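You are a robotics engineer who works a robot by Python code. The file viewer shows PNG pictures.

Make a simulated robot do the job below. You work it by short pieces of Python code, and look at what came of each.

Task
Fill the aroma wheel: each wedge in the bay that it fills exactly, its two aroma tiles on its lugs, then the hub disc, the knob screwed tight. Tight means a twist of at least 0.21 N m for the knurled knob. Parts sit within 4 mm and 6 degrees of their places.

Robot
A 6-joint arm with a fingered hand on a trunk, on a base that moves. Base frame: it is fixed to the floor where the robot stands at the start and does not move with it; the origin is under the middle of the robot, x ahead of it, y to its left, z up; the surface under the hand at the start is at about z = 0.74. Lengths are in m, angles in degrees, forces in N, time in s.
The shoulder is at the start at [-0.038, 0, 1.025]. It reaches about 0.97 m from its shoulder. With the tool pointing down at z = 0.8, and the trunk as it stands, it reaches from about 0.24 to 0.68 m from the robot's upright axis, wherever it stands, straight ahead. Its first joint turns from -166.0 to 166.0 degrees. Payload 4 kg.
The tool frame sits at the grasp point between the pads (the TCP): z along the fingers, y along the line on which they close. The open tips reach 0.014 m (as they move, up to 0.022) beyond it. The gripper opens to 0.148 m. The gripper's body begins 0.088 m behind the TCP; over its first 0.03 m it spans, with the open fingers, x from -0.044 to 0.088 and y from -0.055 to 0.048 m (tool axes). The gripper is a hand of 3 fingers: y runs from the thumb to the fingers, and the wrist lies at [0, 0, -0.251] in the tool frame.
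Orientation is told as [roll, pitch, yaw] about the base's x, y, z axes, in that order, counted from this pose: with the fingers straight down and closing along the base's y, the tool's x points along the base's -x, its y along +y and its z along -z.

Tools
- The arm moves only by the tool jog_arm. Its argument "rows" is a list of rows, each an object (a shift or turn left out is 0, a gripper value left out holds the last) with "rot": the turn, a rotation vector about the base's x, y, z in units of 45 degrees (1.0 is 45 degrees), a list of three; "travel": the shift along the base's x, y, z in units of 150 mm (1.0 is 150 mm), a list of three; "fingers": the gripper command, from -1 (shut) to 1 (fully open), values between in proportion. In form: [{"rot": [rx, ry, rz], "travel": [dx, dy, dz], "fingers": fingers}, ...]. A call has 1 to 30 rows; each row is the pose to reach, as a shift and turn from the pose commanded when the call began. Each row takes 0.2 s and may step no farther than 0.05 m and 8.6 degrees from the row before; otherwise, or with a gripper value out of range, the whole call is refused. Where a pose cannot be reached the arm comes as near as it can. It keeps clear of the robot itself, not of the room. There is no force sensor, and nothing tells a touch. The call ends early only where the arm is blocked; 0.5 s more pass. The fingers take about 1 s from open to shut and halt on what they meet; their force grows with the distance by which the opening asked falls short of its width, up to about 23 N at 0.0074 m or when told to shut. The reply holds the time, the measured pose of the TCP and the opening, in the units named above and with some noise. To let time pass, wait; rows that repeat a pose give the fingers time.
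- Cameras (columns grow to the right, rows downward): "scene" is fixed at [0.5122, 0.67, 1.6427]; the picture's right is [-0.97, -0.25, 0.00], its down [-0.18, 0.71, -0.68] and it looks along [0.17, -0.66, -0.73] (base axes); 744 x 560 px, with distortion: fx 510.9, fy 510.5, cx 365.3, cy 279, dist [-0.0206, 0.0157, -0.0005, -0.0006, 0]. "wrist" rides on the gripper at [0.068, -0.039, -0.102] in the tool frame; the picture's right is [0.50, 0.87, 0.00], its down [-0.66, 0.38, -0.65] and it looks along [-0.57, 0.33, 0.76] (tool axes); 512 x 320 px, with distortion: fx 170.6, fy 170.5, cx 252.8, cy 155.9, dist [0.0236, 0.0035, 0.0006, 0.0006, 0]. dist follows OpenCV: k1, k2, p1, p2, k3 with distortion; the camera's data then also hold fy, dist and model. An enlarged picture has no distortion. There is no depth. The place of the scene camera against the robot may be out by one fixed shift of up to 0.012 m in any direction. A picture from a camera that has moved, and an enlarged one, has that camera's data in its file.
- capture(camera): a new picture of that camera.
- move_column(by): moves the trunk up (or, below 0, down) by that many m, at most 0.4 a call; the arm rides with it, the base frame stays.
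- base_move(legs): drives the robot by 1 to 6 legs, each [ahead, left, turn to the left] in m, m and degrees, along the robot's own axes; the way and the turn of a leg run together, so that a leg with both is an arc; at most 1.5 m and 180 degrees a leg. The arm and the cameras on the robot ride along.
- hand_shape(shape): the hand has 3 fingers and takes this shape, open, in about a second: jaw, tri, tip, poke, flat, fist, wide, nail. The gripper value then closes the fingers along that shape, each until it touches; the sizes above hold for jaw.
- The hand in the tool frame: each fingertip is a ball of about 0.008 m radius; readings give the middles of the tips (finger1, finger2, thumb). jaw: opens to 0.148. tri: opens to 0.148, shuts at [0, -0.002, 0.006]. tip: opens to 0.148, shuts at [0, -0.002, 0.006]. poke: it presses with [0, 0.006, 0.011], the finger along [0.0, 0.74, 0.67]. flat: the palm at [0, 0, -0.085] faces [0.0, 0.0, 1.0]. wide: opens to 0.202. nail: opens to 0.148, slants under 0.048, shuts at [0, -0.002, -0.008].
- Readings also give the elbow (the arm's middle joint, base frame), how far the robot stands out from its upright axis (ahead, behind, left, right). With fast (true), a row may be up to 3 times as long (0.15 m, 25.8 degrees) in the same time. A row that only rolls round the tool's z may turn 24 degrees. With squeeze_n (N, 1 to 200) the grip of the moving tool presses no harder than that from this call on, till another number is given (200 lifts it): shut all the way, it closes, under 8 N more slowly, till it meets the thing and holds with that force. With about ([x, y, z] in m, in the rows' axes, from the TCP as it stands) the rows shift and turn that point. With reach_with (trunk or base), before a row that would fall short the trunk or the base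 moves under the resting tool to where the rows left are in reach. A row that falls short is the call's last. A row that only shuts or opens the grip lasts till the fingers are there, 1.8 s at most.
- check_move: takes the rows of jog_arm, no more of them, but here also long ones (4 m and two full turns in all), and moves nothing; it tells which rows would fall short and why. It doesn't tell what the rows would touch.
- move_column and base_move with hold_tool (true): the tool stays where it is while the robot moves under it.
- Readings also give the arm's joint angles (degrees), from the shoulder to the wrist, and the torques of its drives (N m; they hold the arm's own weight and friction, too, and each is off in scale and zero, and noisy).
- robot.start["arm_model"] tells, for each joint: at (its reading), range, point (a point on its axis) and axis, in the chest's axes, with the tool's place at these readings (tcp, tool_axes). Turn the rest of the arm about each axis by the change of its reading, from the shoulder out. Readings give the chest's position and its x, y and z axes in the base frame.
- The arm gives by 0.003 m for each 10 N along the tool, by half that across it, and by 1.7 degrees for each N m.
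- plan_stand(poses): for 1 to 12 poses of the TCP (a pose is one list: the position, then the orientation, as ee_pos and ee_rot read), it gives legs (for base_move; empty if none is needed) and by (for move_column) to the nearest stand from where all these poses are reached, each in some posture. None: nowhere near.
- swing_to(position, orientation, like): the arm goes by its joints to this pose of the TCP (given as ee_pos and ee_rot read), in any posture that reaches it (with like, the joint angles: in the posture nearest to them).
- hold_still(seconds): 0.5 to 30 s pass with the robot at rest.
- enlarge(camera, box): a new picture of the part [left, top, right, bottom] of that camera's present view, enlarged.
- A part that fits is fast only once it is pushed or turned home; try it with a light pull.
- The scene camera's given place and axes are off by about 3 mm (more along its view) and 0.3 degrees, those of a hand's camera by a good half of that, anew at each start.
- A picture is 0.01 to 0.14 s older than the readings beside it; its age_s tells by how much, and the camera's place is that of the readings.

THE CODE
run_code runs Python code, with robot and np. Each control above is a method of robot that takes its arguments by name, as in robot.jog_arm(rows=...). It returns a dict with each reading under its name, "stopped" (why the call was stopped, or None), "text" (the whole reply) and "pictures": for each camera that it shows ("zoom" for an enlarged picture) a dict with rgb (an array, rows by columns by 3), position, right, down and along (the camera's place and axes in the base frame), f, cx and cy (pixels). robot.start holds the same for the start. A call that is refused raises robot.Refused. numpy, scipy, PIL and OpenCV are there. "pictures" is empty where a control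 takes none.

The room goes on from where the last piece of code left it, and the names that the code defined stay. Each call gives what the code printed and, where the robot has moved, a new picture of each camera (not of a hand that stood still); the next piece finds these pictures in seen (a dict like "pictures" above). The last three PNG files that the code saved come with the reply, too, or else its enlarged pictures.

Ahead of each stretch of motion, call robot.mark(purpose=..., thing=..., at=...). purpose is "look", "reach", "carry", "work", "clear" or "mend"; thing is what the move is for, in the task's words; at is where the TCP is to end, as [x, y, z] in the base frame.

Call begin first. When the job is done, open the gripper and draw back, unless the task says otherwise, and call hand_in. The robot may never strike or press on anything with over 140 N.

Request:
begin()

```text
The code runs in /workdir/runs/start0.
time: 0.0
ee_pos: [0.3057, -0.1607, 0.9846]
ee_rot: [0.0, 0.0, 0.0]
grip_width: 0.1479
shape: jaw
fingertips: [[0.0712, 0.0403, 0.006], [-0.0709, 0.041, 0.0058], [0.0002, -0.0816, 0.0059]]
joint angles: [28.0, -4.6, 0.0, 118.5, 6.1, 56.7, -121.0]
joint torques: [1.31, -10.04, 0.71, -6.11, -0.09, 0.02, -0.08]
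elbow: [0.0398, -0.0021, 1.395]
trunk travel left (down, up): [-0.175, 0.142]
robot x, y, heading: [-0.0013, -0.0009, -0.3]
stands out: [0.389, 0.313, 0.353, 0.26]
chest position: [-0.068, 0.0004, 1.0301]
chest axes: [[0.9823, 0.0, -0.1875], [0.0, 1.0, 0.0], [0.1875, 0.0, 0.9823]]
at 0 s; pictures: scene, wrist
```

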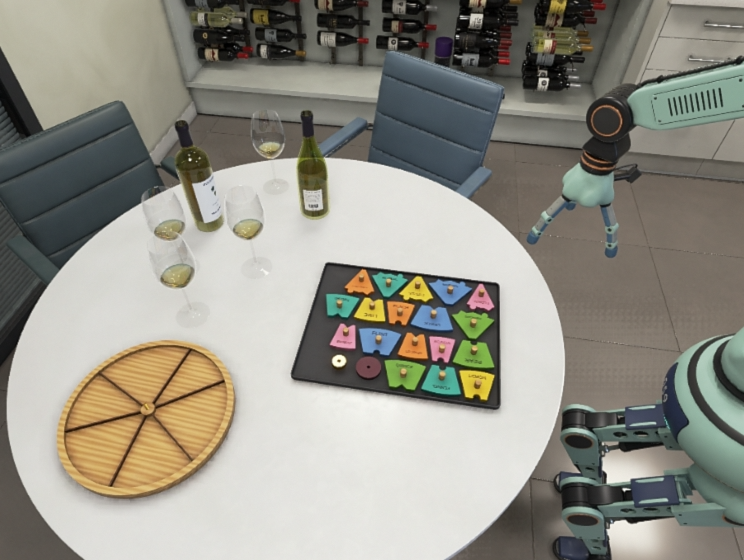

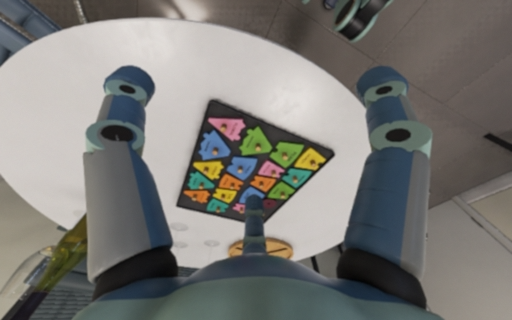

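```python
import os
print(robot.start.keys())
print(robot.start['arm_model'])
print({k:v for k,v in robot.start['pictures']['scene'].items() if k!='rgb'})
print({k:v for k,v in robot.start['pictures']['wrist'].items() if k!='rgb'})
z1=robot.enlarge(camera='scene',box=[280,250,520,420])
z2=robot.enlarge(camera='scene',box=[40,330,250,510])
print(z1['text']);print({k:v for k,v in z1['pictures']['zoom'].items() if k!='rgb'}, z1['pictures']['zoom']['rgb'].shape)
print(os.listdir('.'))
```

```text
dict_keys(['stopped', 'text', 'time', 'ee_pos', 'ee_rot', 'grip_width', 'shape', 'fingertips', 'joint angles', 'joint torques', 'elbow', 'trunk travel left (down, up)', 'robot x, y, heading', 'stands out', 'chest position', 'chest axes', 'pictures', 'arm_model'])
{'at': [28.04, -4.62, 0.0, 118.51, 6.05, 56.69, -120.95], 'range': [[-164.0, 164.0], [-84.0, 118.0], [0.0, 0.0], [2.0, 147.0], [-164.0, 164.0], [-115.0, 115.0], [-172.0, 172.0]], 'point': [[0.03, 0.0, -0.1675], [0.03, 0.0, 0.0], [0.022, 0.0043, 0.112], [0.0368, -0.0036, 0.3762], [0.1397, -0.0584, 0.3662], [0.3293, -0.1594, 0.271], [0.3424, -0.1594, 0.2023]], 'axis': [[0.0, 0.0, -1.0], [0.4701, 0.8826, 0.0], [0.0, 0.0, 0.0], [0.4701, 0.8826, 0.0], [0.807, -0.4298, -0.405], [0.5052, 0.8576, 0.0964], [0.1875, 0.0, -0.9823]], 'slides': [False, False, False, False, False, False, False], 'tcp': [0.3763, -0.1594, 0.0248], 'tool_axes': [[-0.9823, 0.0, -0.1875], [0.0, 1.0, 0.0], [0.1875, 0.0, -0.9823]]}
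{'position': array([0.5122, 0.67  , 1.6427]), 'right': array([-0.9677, -0.2522,  0.    ]), 'down': array([-0.1847,  0.7089, -0.6807]), 'along': array([ 0.1717, -0.6587, -0.7326]), 'f': 510.9, 'cx': 365.3, 'cy': 279.0, 'fy': 510.5, 'dist': array([-0.0206,  0.0157, -0.0005, -0.0006,  0.    ]), 'model': 'radial', 'age_s': 0.089}
{'position': array([ 0.2391, -0.1988,  1.0877]), 'right': array([-4.992e-01,  8.665e-01, -1.000e-04]), 'down': array([0.6553, 0.3777, 0.6541]), 'along': array([ 0.5668,  0.3264, -0.7564]), 'f': 170.6, 'cx': 252.8, 'cy': 155.9, 'fy': 170.5, 'dist': array([0.0236, 0.0035, 0.0006, 0.0006, 0.    ]), 'model': 'radial', 'age_s': 0.046}
3.09 times; it has an f, cx and cy of its own
{'position': array([0.5122, 0.67  , 1.6427]), 'right': array([-0.9677, -0.2522,  0.    ]), 'down': array([-0.1847,  0.7089, -0.6807]), 'along': array([ 0.1717, -0.6587, -0.7326]), 'f': 1578.8, 'cx': 264.0, 'cy': 108.1, 'age_s': 0.089} (564, 744, 3)
['now.json', '.link', '.new', '.mark', '.shown', 'printed.txt', 'pics']
at 0 s; pictures: 002_zoom.png, 003_zoom.png
```

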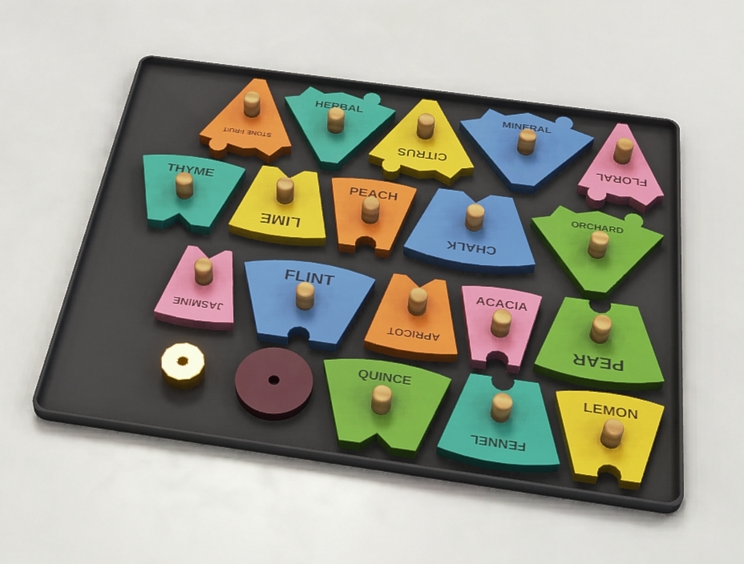

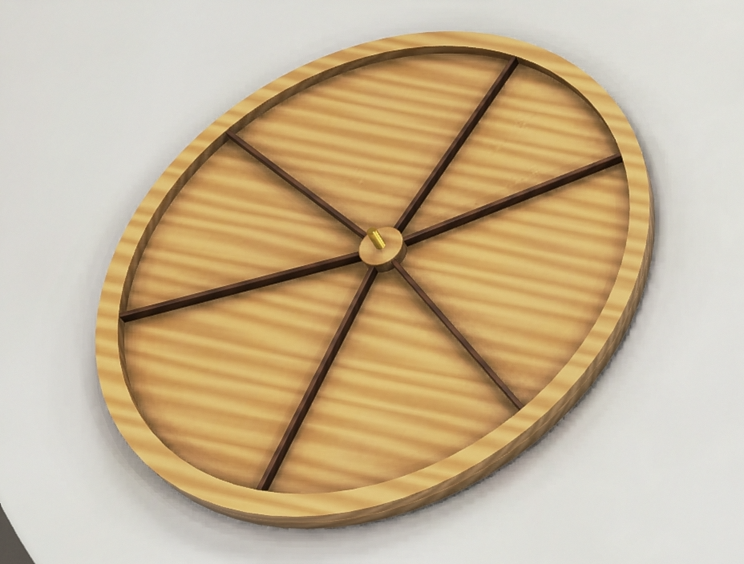

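```python
import cv2
from PIL import Image
def proj(cam,P):
    P=np.asarray(P,float); d=P-cam['position']
    x=d@cam['right'];y=d@cam['down'];z=d@cam['along']
    x=x/z;y=y/z
    if 'dist' in cam and cam['dist'] is not None:
        k1,k2,p1,p2,k3=cam['dist'];r2=x*x+y*y
        s=1+k1*r2+k2*r2**2+k3*r2**3
        x,y=x*s+2*p1*x*y+p2*(r2+2*x*x),y*s+p1*(r2+2*y*y)+2*p2*x*y
    return np.stack([cam['f']*x+cam['cx'],cam.get('fy',cam['f'])*y+cam['cy']],-1)
def ray(cam,uv):
    uv=np.asarray(uv,float)
    x=(uv[...,0]-cam['cx'])/cam['f'];y=(uv[...,1]-cam['cy'])/cam.get('fy',cam['f'])
    if 'dist' in cam and cam['dist'] is not None:
        k1,k2,p1,p2,k3=cam['dist'];x0,y0=x.copy(),y.copy()
        for i in range(20):
            r2=x*x+y*y;s=1+k1*r2+k2*r2**2+k3*r2**3
            x,y=(x0-2*p1*x*y-p2*(r2+2*x*x))/s,(y0-p1*(r2+2*y*y)-2*p2*x*y)/s
    return x[...,None]*cam['right']+y[...,None]*cam['down']+cam['along']
def onz(cam,uv,z):
    r=ray(cam,uv);t=(z-cam['position'][2])/r[...,2]
    return cam['position']+t[...,None]*r
# ortho: image right = -y, image up = +x
def ortho(cams,x0,x1,y0,y1,z,res):
    xs=np.arange(x1,x0,-res);ys=np.arange(y1,y0,-res)
    X,Y=np.meshgrid(xs,ys,indexing='ij');P=np.stack([X,Y,np.full_like(X,z)],-1)
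    acc=np.zeros(X.shape+(3,));w=np.zeros(X.shape)
    for c in cams:
        uv=proj(c,P).astype(np.float32);h,wd=c['rgb'].shape[:2]
        im=cv2.remap(c['rgb'],uv[...,0],uv[...,1],cv2.INTER_CUBIC)
        m=np.clip(np.minimum(np.minimum(uv[...,0]-1,wd-2-uv[...,0]),np.minimum(uv[...,1]-1,h-2-uv[...,1]))/20,0,1)
        m=m*(((P-c['position'])@c['along'])>0)
        acc+=im*m[...,None];w+=m
    return (acc/np.maximum(w,1e-9)[...,None]).astype(np.uint8)
def save(n,im): Image.fromarray(im).save(n)
sc=robot.start['pictures']['scene']
print(onz(sc,[[326,264],[500,284],[500,408],[292,378],[148,410],[565,360],[6,400]],0.74))
def zoom(box,cam='scene'):
    return robot.enlarge(camera=cam,box=[int(b) for b in box])['pictures']['zoom']
trayz=[zoom([l,t,l+124,t+93]) for l in (285,388) for t in (255,322)]
wheelz=[zoom([l,t,l+124,t+93]) for l in (45,125) for t in (332,372,412)]
print(trayz[0]['f'],trayz[0]['rgb'].shape)
save('tray.png',ortho(trayz,0.3,0.84,-0.36,0.10,0.75,0.0005))
save('wheel.png',ortho(wheelz,0.9,1.35,-0.05,0.4,0.75,0.0005))
```

```text
[[ 0.83087104 -0.1662292   0.74      ]
 [ 0.40752551 -0.20710066  0.74      ]
 [ 0.38143543  0.12580939  0.74      ]
 [ 0.79905063  0.16391552  0.74      ]
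 [ 1.04618949  0.30382883  0.74      ]
 [ 0.25725305 -0.02194262  0.74      ]
 [ 1.33102705  0.35624626  0.74      ]]
3062.9 (564, 744, 3)
at 0 s; pictures: tray.png, wheel.png
```

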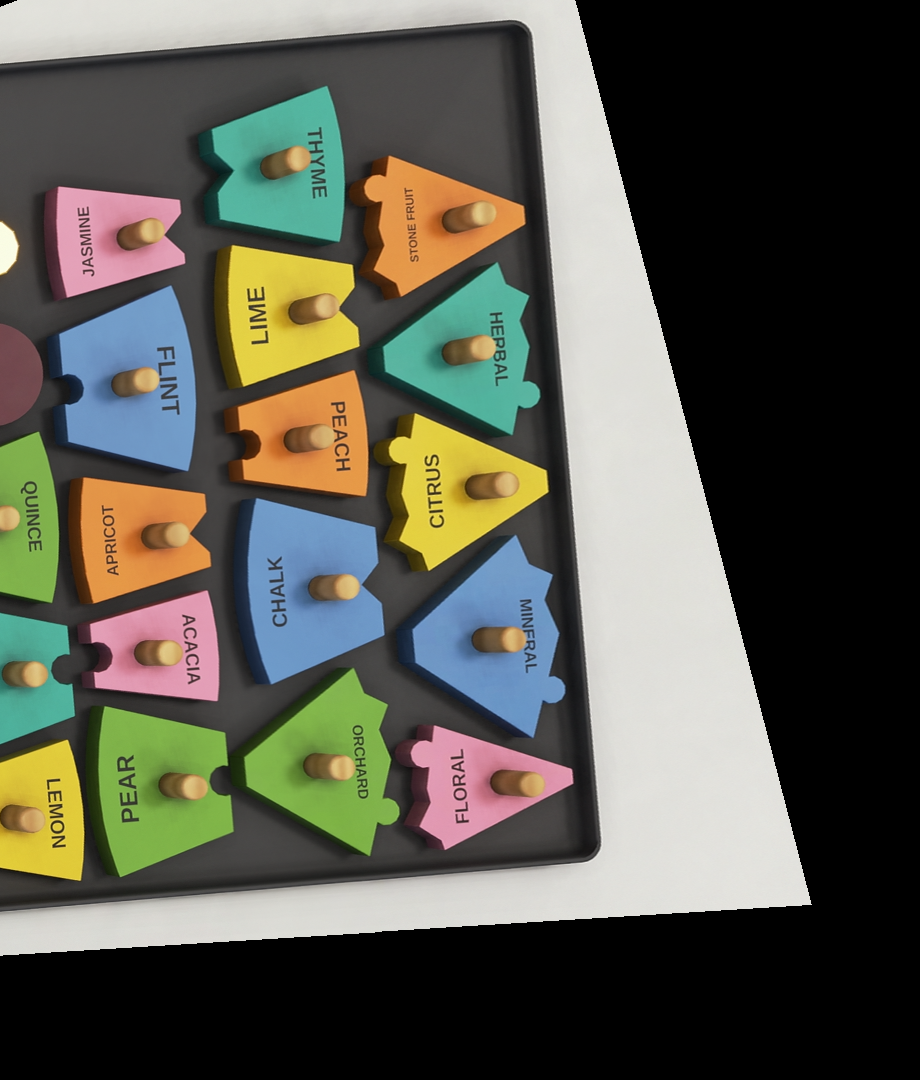

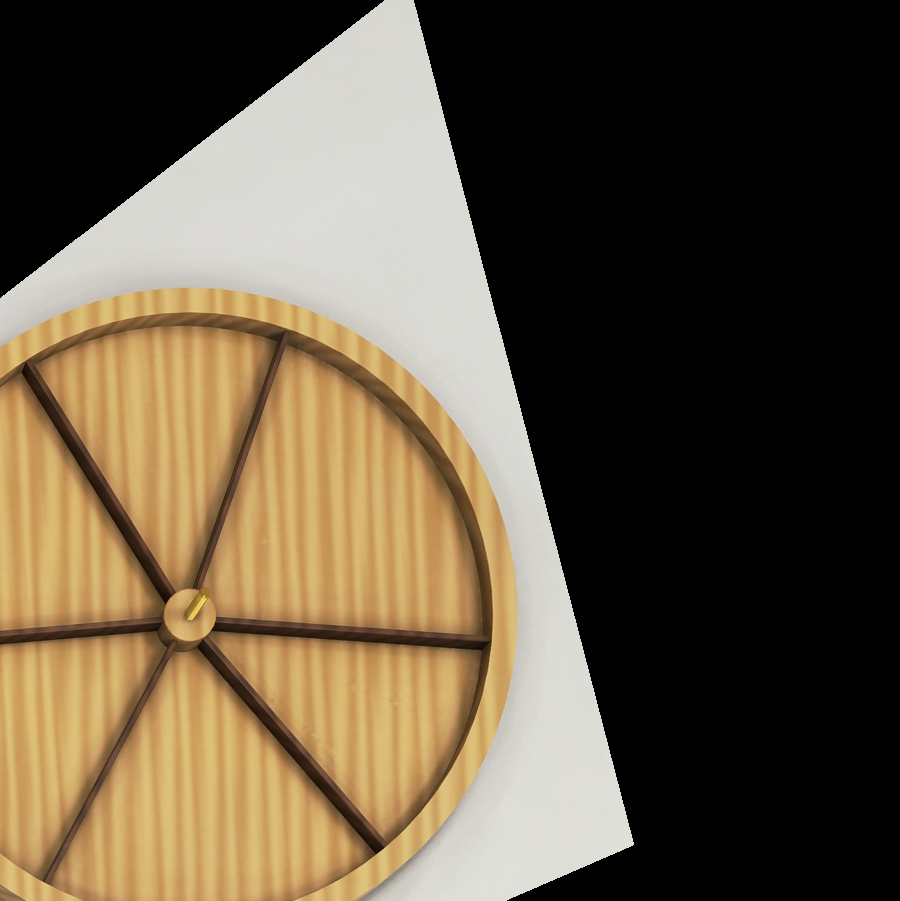

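```python
save('tray.png',ortho(trayz,0.36,0.86,-0.23,0.19,0.75,0.0004))
save('wheel.png',ortho(wheelz,0.85,1.23,0.12,0.5,0.75,0.0004))
full=ortho([sc],-0.3,1.6,-0.8,0.9,0.74,0.002)
save('full.png',full)
```

```text
at 0 s; pictures: tray.png, wheel.png, full.png
```

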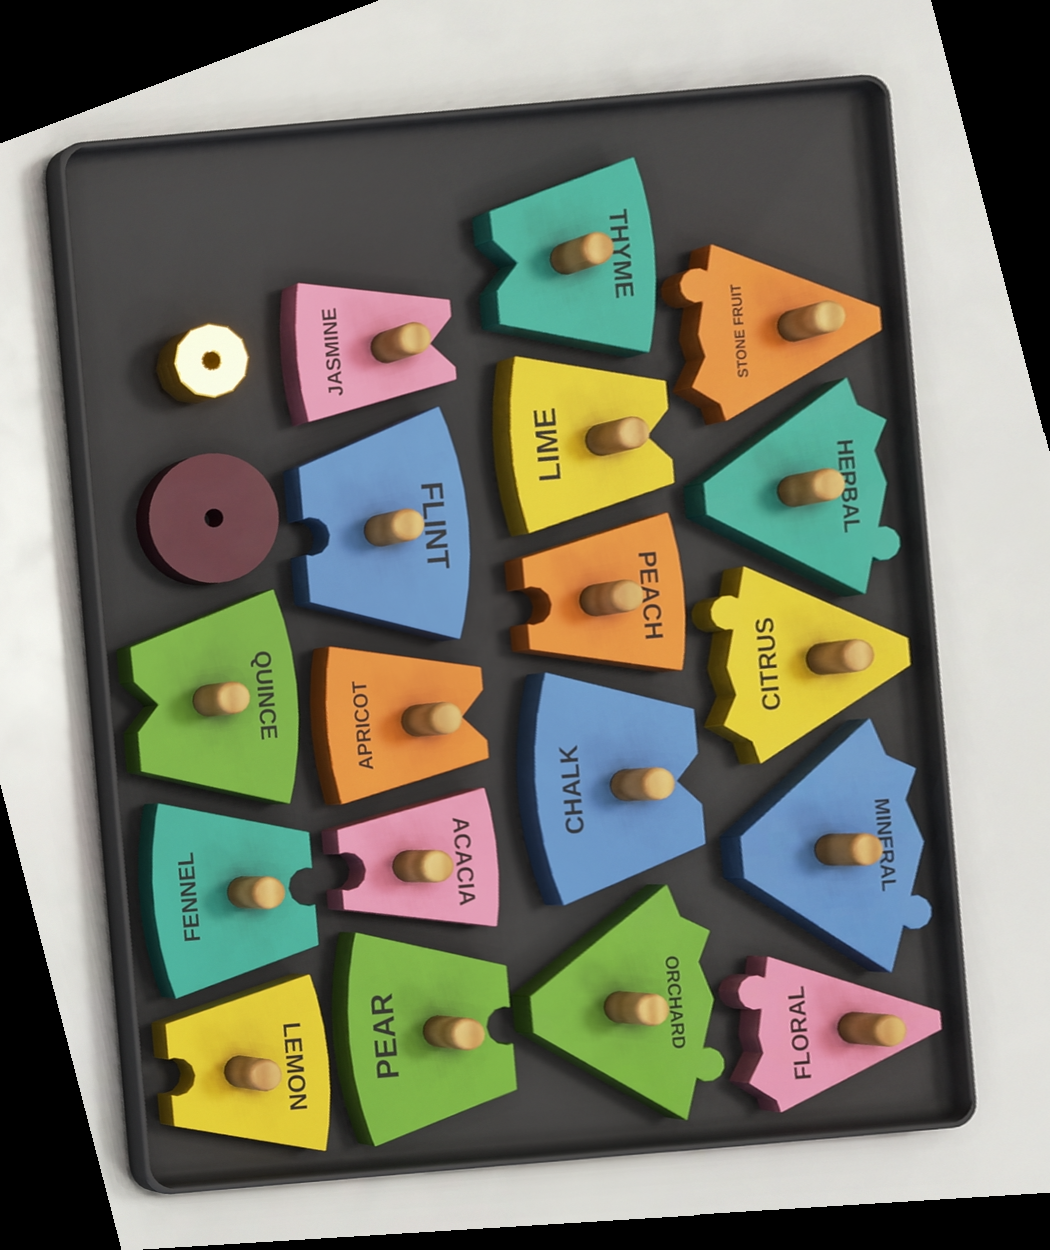

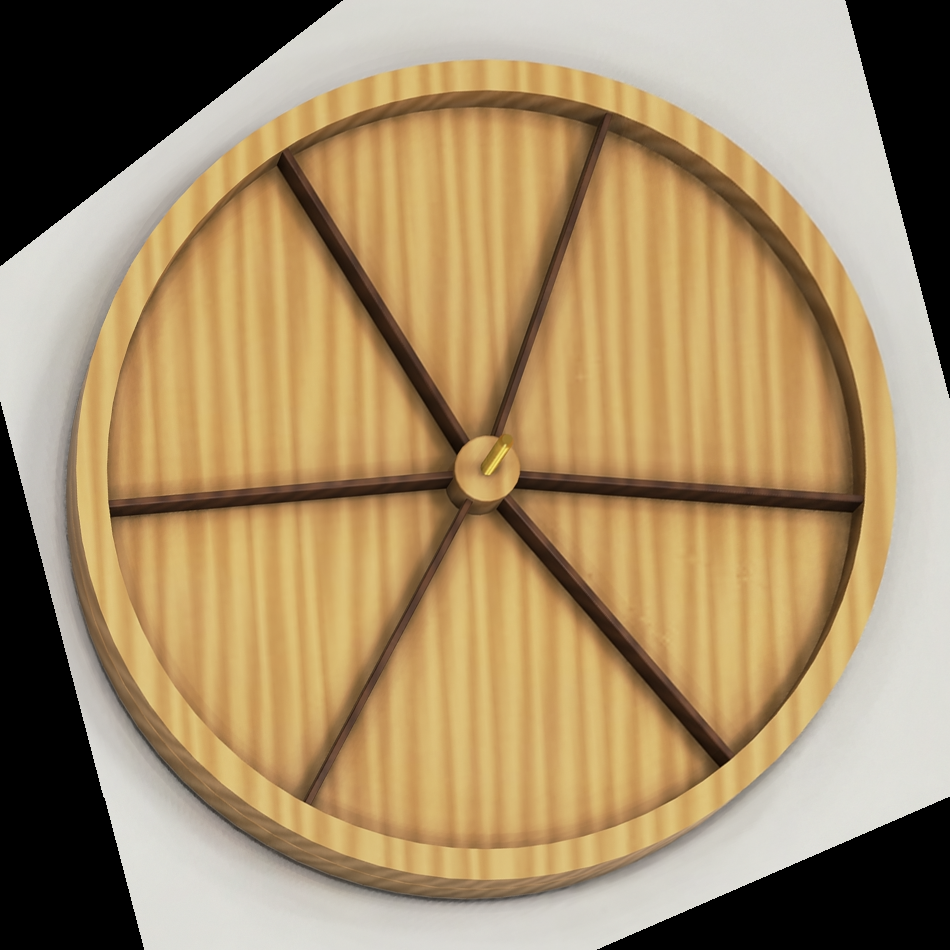

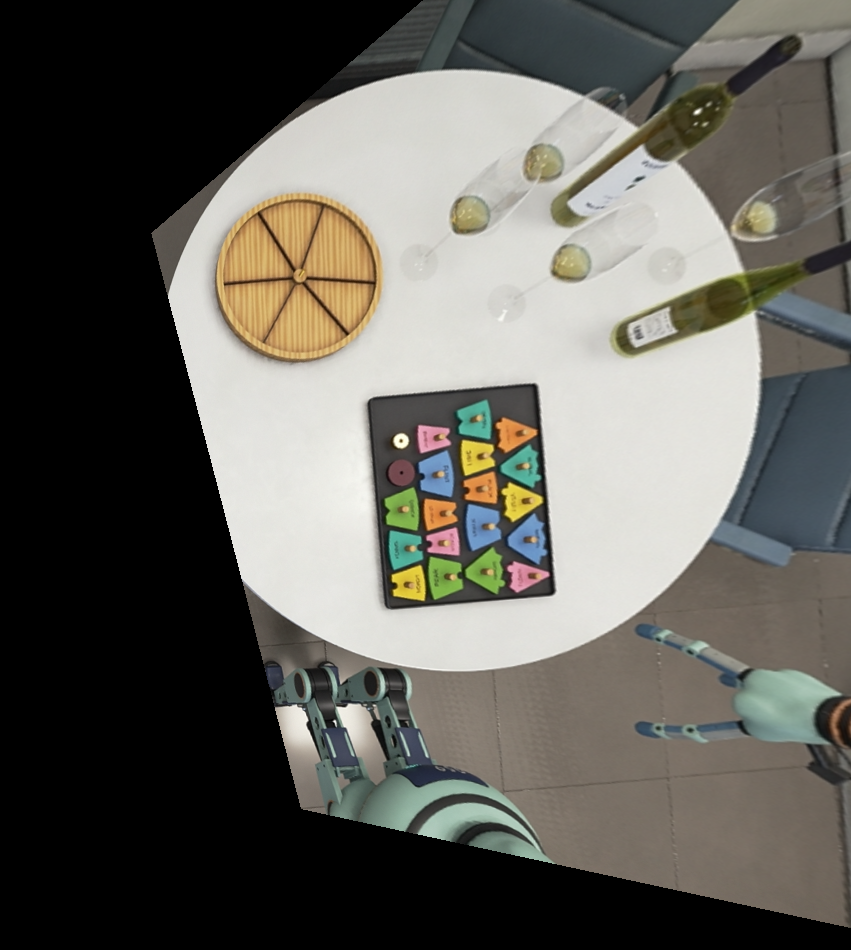

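```python
def P(x,y,z=0.775,yaw=0): return [x,y,z,0,0,yaw]
tr=[P(0.447,-0.157),P(0.732,-0.135),P(0.43,0.09),P(0.76,-0.04),P(0.715,0.11)]
wh=[P(1.04+0.12*np.cos(a),0.305+0.12*np.sin(a)) for a in np.radians([-60,0,60,120,180,240])]
for nm,ps in (('all',tr+wh),('tray',tr),('wheel',wh),('mid',[tr[2],tr[4]]+wh),('c',[P(0.6,0),P(1.04,0.305)])):
    try:
        r=robot.plan_stand(poses=ps);print(nm,r['text'] if isinstance(r,dict) else r)
    except Exception as e: print(nm,e)
zr=zoom([520,290,744,560]); za=zoom([500,30,744,270])
```

```text
all legs: None
by: None
tray legs: [[0.225, -0.075, 0.0]]
by: -0.1
wheel legs: [[0.975, 0.75, 0.0]]
by: 0.1
mid legs: [[0.75, 0.675, 0.0], [0.0, 0.0, -15.0]]
by: 0.1
c legs: [[0.45, 0.525, 0.0]]
by: -0.1
at 0 s; pictures: scene, wrist, 019_zoom.png, 020_zoom.png
```

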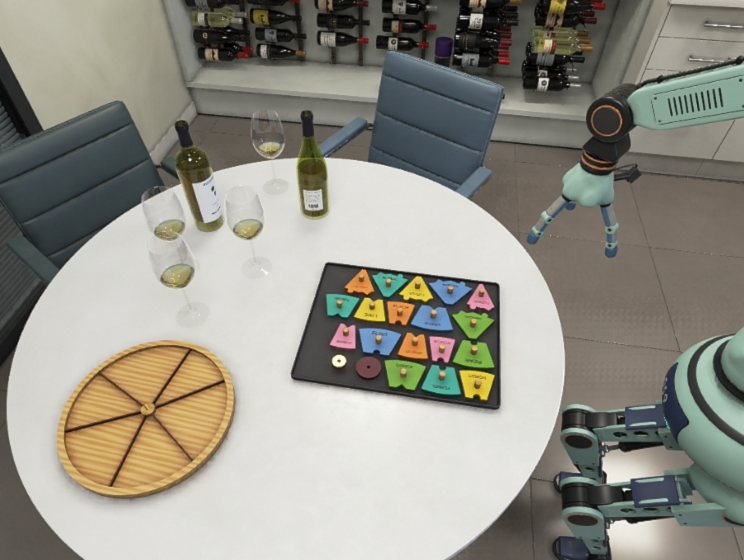

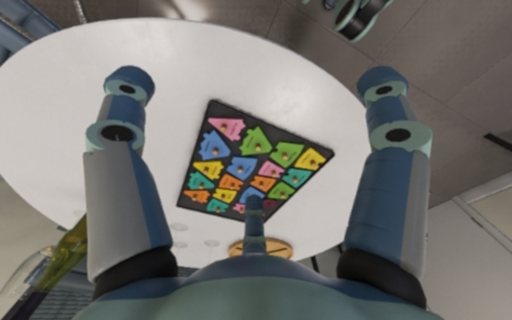

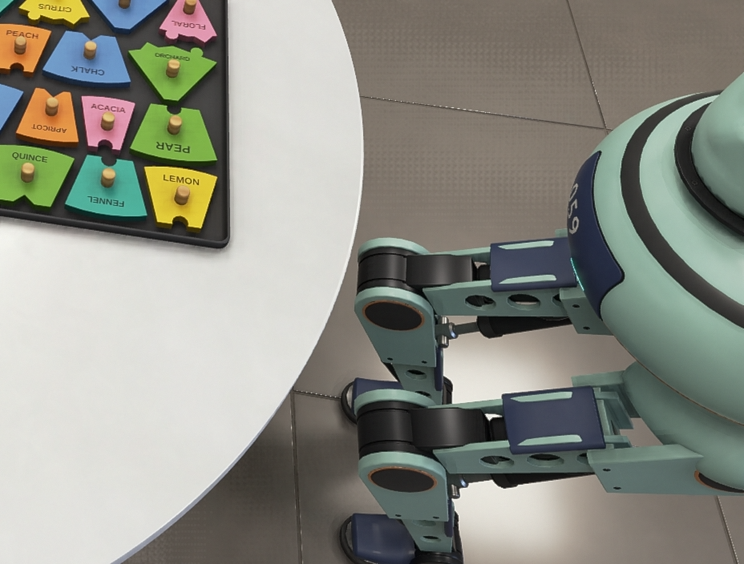

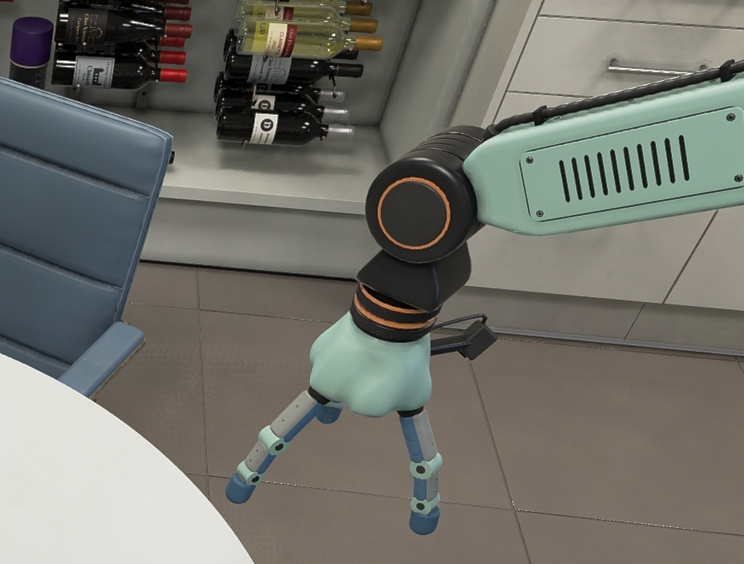

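```python
e0=np.array(robot.start['ee_pos'])
for x in (0.62,0.66,0.68,0.70,0.72,0.75,0.78,0.81,0.85,0.9):
    d=(np.array([x,0,0.775])-e0)/0.15
    r=robot.check_move(rows=[{'travel':d.tolist()}])
    p=robot.plan_stand(poses=[P(x,0)])
    print(x,r['text'].replace('\n',' | '),'###',p['text'].replace('\n',' | '))
for z in (0.3,0.5,0.6,0.7,0.8,0.9): print(z,onz(sc,[[665,400],[562,425],[562,500]],z).round(3).tolist())
```

```text
0.62 every row is in reach | fingertips at the last pose, as now bent (base frame): [[0.55, 0.042, 0.769], [0.692, 0.042, 0.769], [0.621, -0.081, 0.769]] ### legs: [[0.075, 0.0, 0.0]] | by: 0.0
0.66 every row is in reach | fingertips at the last pose, as now bent (base frame): [[0.59, 0.042, 0.769], [0.732, 0.042, 0.769], [0.661, -0.081, 0.769]] ### legs: [[0.15, 0.0, 0.0]] | by: 0.0
0.68 every row is in reach | fingertips at the last pose, as now bent (base frame): [[0.61, 0.042, 0.769], [0.752, 0.042, 0.769], [0.681, -0.081, 0.769]] ### legs: [[0.15, 0.0, 0.0]] | by: 0.0
0.7 would fall short: row 1 (row 1: the arm is stretched; short by 0.018 m and 0.0 degrees; no clear posture reaches the last pose from here; it does with the base 0.1 m ahead and 0.0 to the left; it does with the tool turned by [21.0, -21.0, 0.0] degrees about the base axes; with reach_with the robot looks for a place from which the rows are in reach) | fingertips at the last pose, as now bent (base frame): [[0.63, 0.042, 0.769], [0.772, 0.042, 0.769], [0.701, -0.081, 0.769]] ### legs: [[0.15, 0.0, 0.0]] | by: 0.0
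0.72 would fall short: row 1 (row 1: the arm is stretched; short by 0.041 m and 0.0 degrees; no clear posture reaches the last pose from here; it does with the base 0.1 m ahead and 0.0 to the left; it does with the tool turned by [0.0, -30.0, 0.0] degrees about the base axes; with reach_with the robot looks for a place from which the rows are in reach) | fingertips at the last pose, as now bent (base frame): [[0.65, 0.042, 0.769], [0.792, 0.042, 0.769], [0.721, -0.081, 0.769]] ### legs: [[0.225, -0.075, 0.0]] | by: -0.1
0.75 would fall short: row 1 (row 1: the arm is stretched; short by 0.076 m and 0.0 degrees; no clear posture reaches the last pose from here; it does with the base 0.2 m ahead and 0.0 to the left; it does with the tool turned by [0.0, -30.0, 0.0] degrees about the base axes; with reach_with the robot looks for a place from which the rows are in reach) | fingertips at the last pose, as now bent (base frame): [[0.68, 0.042, 0.769], [0.822, 0.042, 0.769], [0.751, -0.081, 0.769]] ### legs: [[0.225, -0.075, 0.0]] | by: -0.1
0.78 would fall short: row 1 (row 1: the arm is stretched; short by 0.109 m and 0.0 degrees; no clear posture reaches the last pose from here; it does with the base 0.2 m ahead and 0.0 to the left; with reach_with the robot looks for a place from which the rows are in reach) | fingertips at the last pose, as now bent (base frame): [[0.71, 0.042, 0.769], [0.852, 0.042, 0.769], [0.781, -0.081, 0.769]] ### legs: [[0.225, 0.075, 0.0]] | by: -0.1
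0.81 would fall short: row 1 (row 1: the arm is stretched; short by 0.144 m and 0.0 degrees; no clear posture reaches the last pose from here; it does with the base 0.2 m ahead and 0.0 to the left; with reach_with the robot looks for a place from which the rows are in reach) | fingertips at the last pose, as now bent (base frame): [[0.74, 0.042, 0.769], [0.882, 0.042, 0.769], [0.811, -0.081, 0.769]] ### legs: [[0.225, 0.075, 0.0]] | by: -0.1
0.85 would fall short: row 1 (row 1: the arm is stretched; short by 0.188 m and 0.0 degrees; no clear posture reaches the last pose from here; it does with the base 0.3 m ahead and 0.0 to the left; with reach_with the robot looks for a place from which the rows are in reach) | fingertips at the last pose, as now bent (base frame): [[0.78, 0.042, 0.769], [0.922, 0.042, 0.769], [0.851, -0.081, 0.769]] ### legs: [[0.225, 0.075, 0.0]] | by: -0.1
0.9 would fall short: row 1 (row 1: the arm is stretched; short by 0.24 m and 0.0 degrees; no clear posture reaches the last pose from here; it does with the base 0.3 m ahead and 0.0 to the left; with reach_with the robot looks for a place from which the rows are in reach) | fingertips at the last pose, as now bent (base frame): [[0.83, 0.042, 0.769], [0.972, 0.042, 0.769], [0.901, -0.081, 0.769]] ### legs: [[0.525, 0.525, 0.0], [0.0, 0.0, -60.0]] | by: -0.1
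0.3 [[-0.154, -0.288, 0.3], [0.142, -0.129, 0.3], [0.142, 0.086, 0.3]]
0.5 [[-0.055, -0.145, 0.5], [0.197, -0.01, 0.5], [0.197, 0.173, 0.5]]
0.6 [[-0.005, -0.074, 0.6], [0.225, 0.049, 0.6], [0.225, 0.217, 0.6]]
0.7 [[0.044, -0.002, 0.7], [0.252, 0.109, 0.7], [0.252, 0.26, 0.7]]
0.8 [[0.094, 0.069, 0.8], [0.28, 0.168, 0.8], [0.28, 0.304, 0.8]]
0.9 [[0.144, 0.14, 0.9], [0.307, 0.228, 0.9], [0.307, 0.347, 0.9]]
at 0 s; pictures: scene, wrist
```

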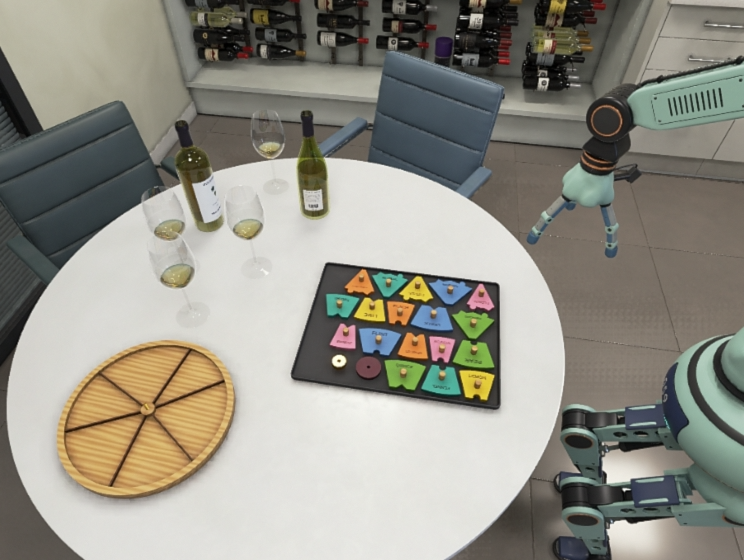

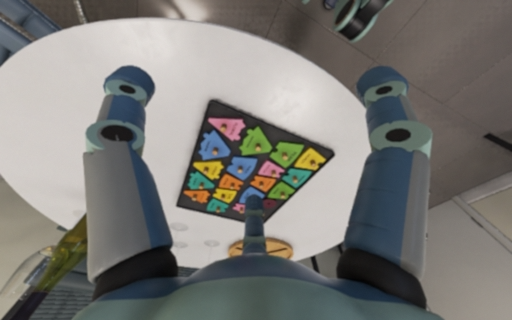

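```python
save('a.png',ortho(trayz,0.40,0.62,-0.20,0.02,0.752,0.0002))
save('b.png',ortho(trayz,0.58,0.80,-0.18,0.04,0.752,0.0002))
save('c.png',ortho(trayz,0.55,0.77,-0.06,0.16,0.752,0.0002))
```

```text
at 0 s; pictures: a.png, b.png, c.png
```

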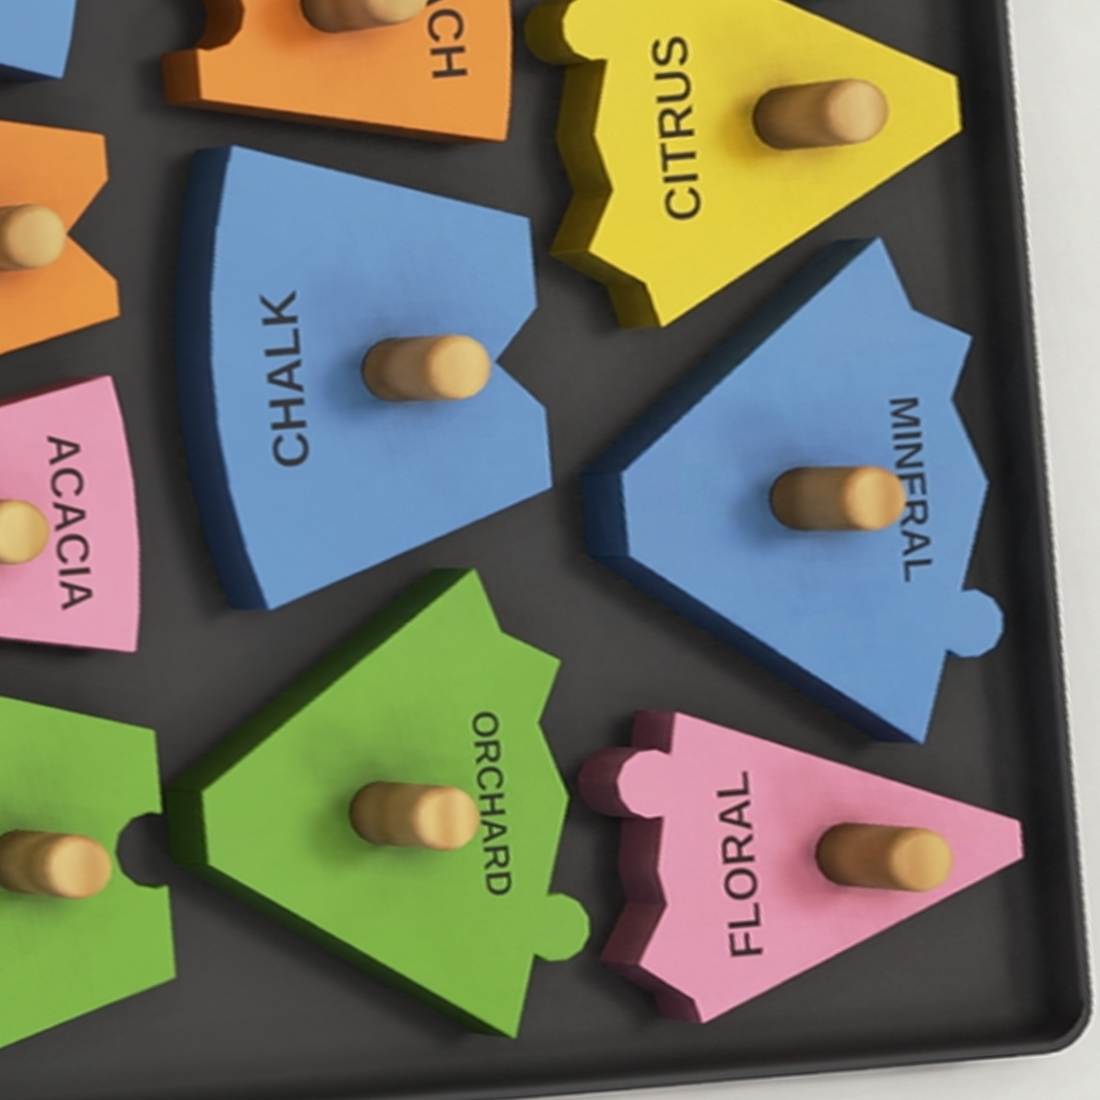

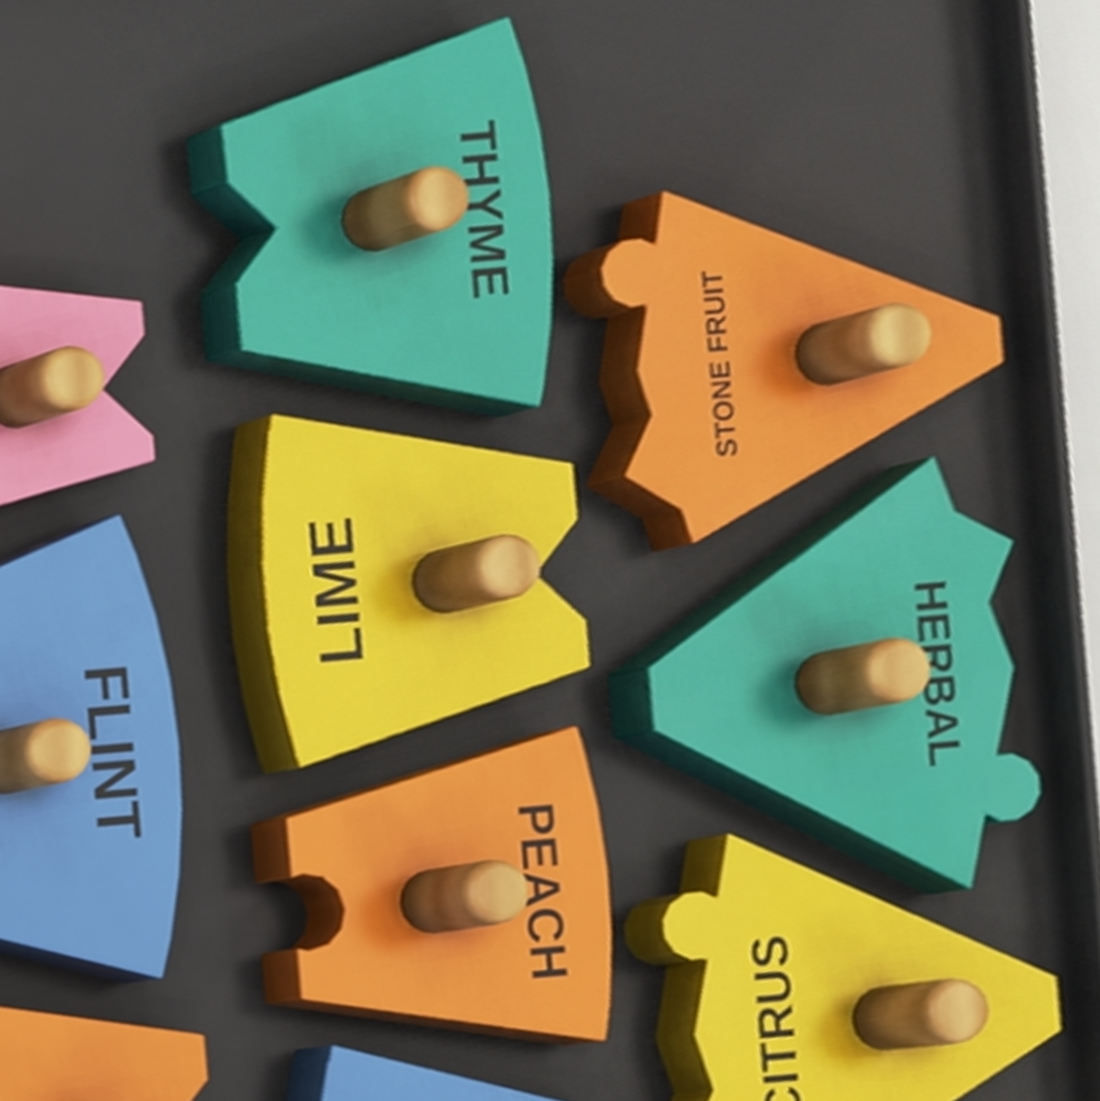

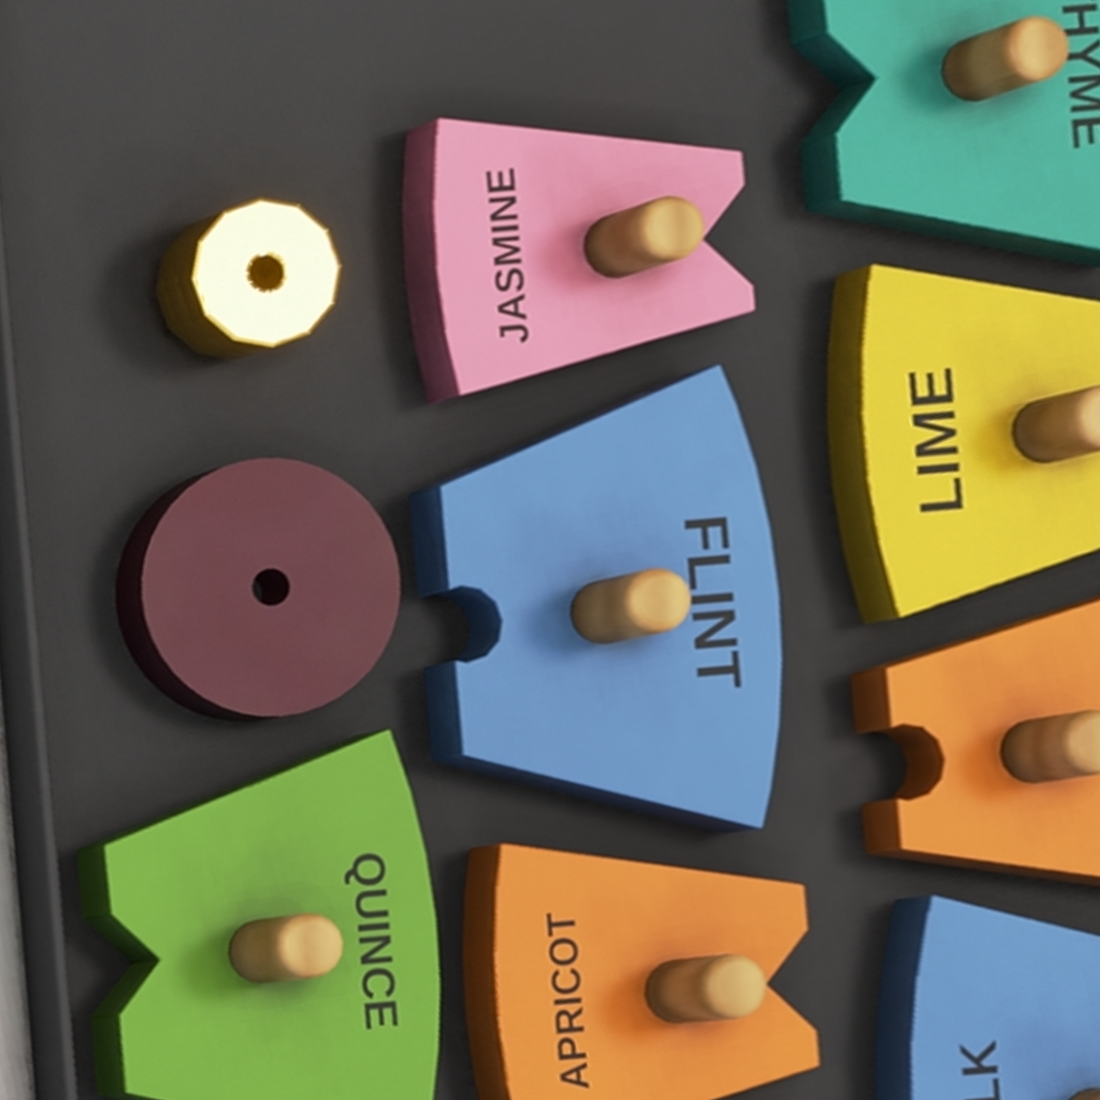

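```python
from scipy.optimize import least_squares
from scipy import ndimage as ndi
def sample(cams,Pts):
    sh=Pts.shape[:-1];Pf=Pts.reshape(-1,3)
    acc=np.zeros((len(Pf),3));w=np.zeros(len(Pf))
    for c in cams:
        uv=proj(c,Pf);h,wd=c['rgb'].shape[:2]
        m=np.clip(np.minimum(np.minimum(uv[:,0]-1,wd-2-uv[:,0]),np.minimum(uv[:,1]-1,h-2-uv[:,1]))/10,0,1)
        m=m*(((Pf-c['position'])@c['along'])>0.01)
        k=m>0
        if not k.any(): continue
        v=np.stack([ndi.map_coordinates(c['rgb'][...,i],[uv[k,1],uv[k,0]],order=1,output=float) for i in range(3)],-1)
        acc[k]+=v*m[k,None];w[k]+=m[k]
    out=acc/np.maximum(w,1e-9)[:,None];out[w==0]=np.nan
    return out.reshape(sh+(3,))
save('a.png',ortho(wheelz,0.99,1.09,0.255,0.355,0.755,0.0001))
save('b.png',ortho(wheelz,1.12,1.22,0.20,0.30,0.755,0.0001))
save('c.png',ortho(wheelz,0.97,1.07,0.39,0.49,0.755,0.0001))
```

```text
at 0 s; pictures: a.png, b.png, c.png
```

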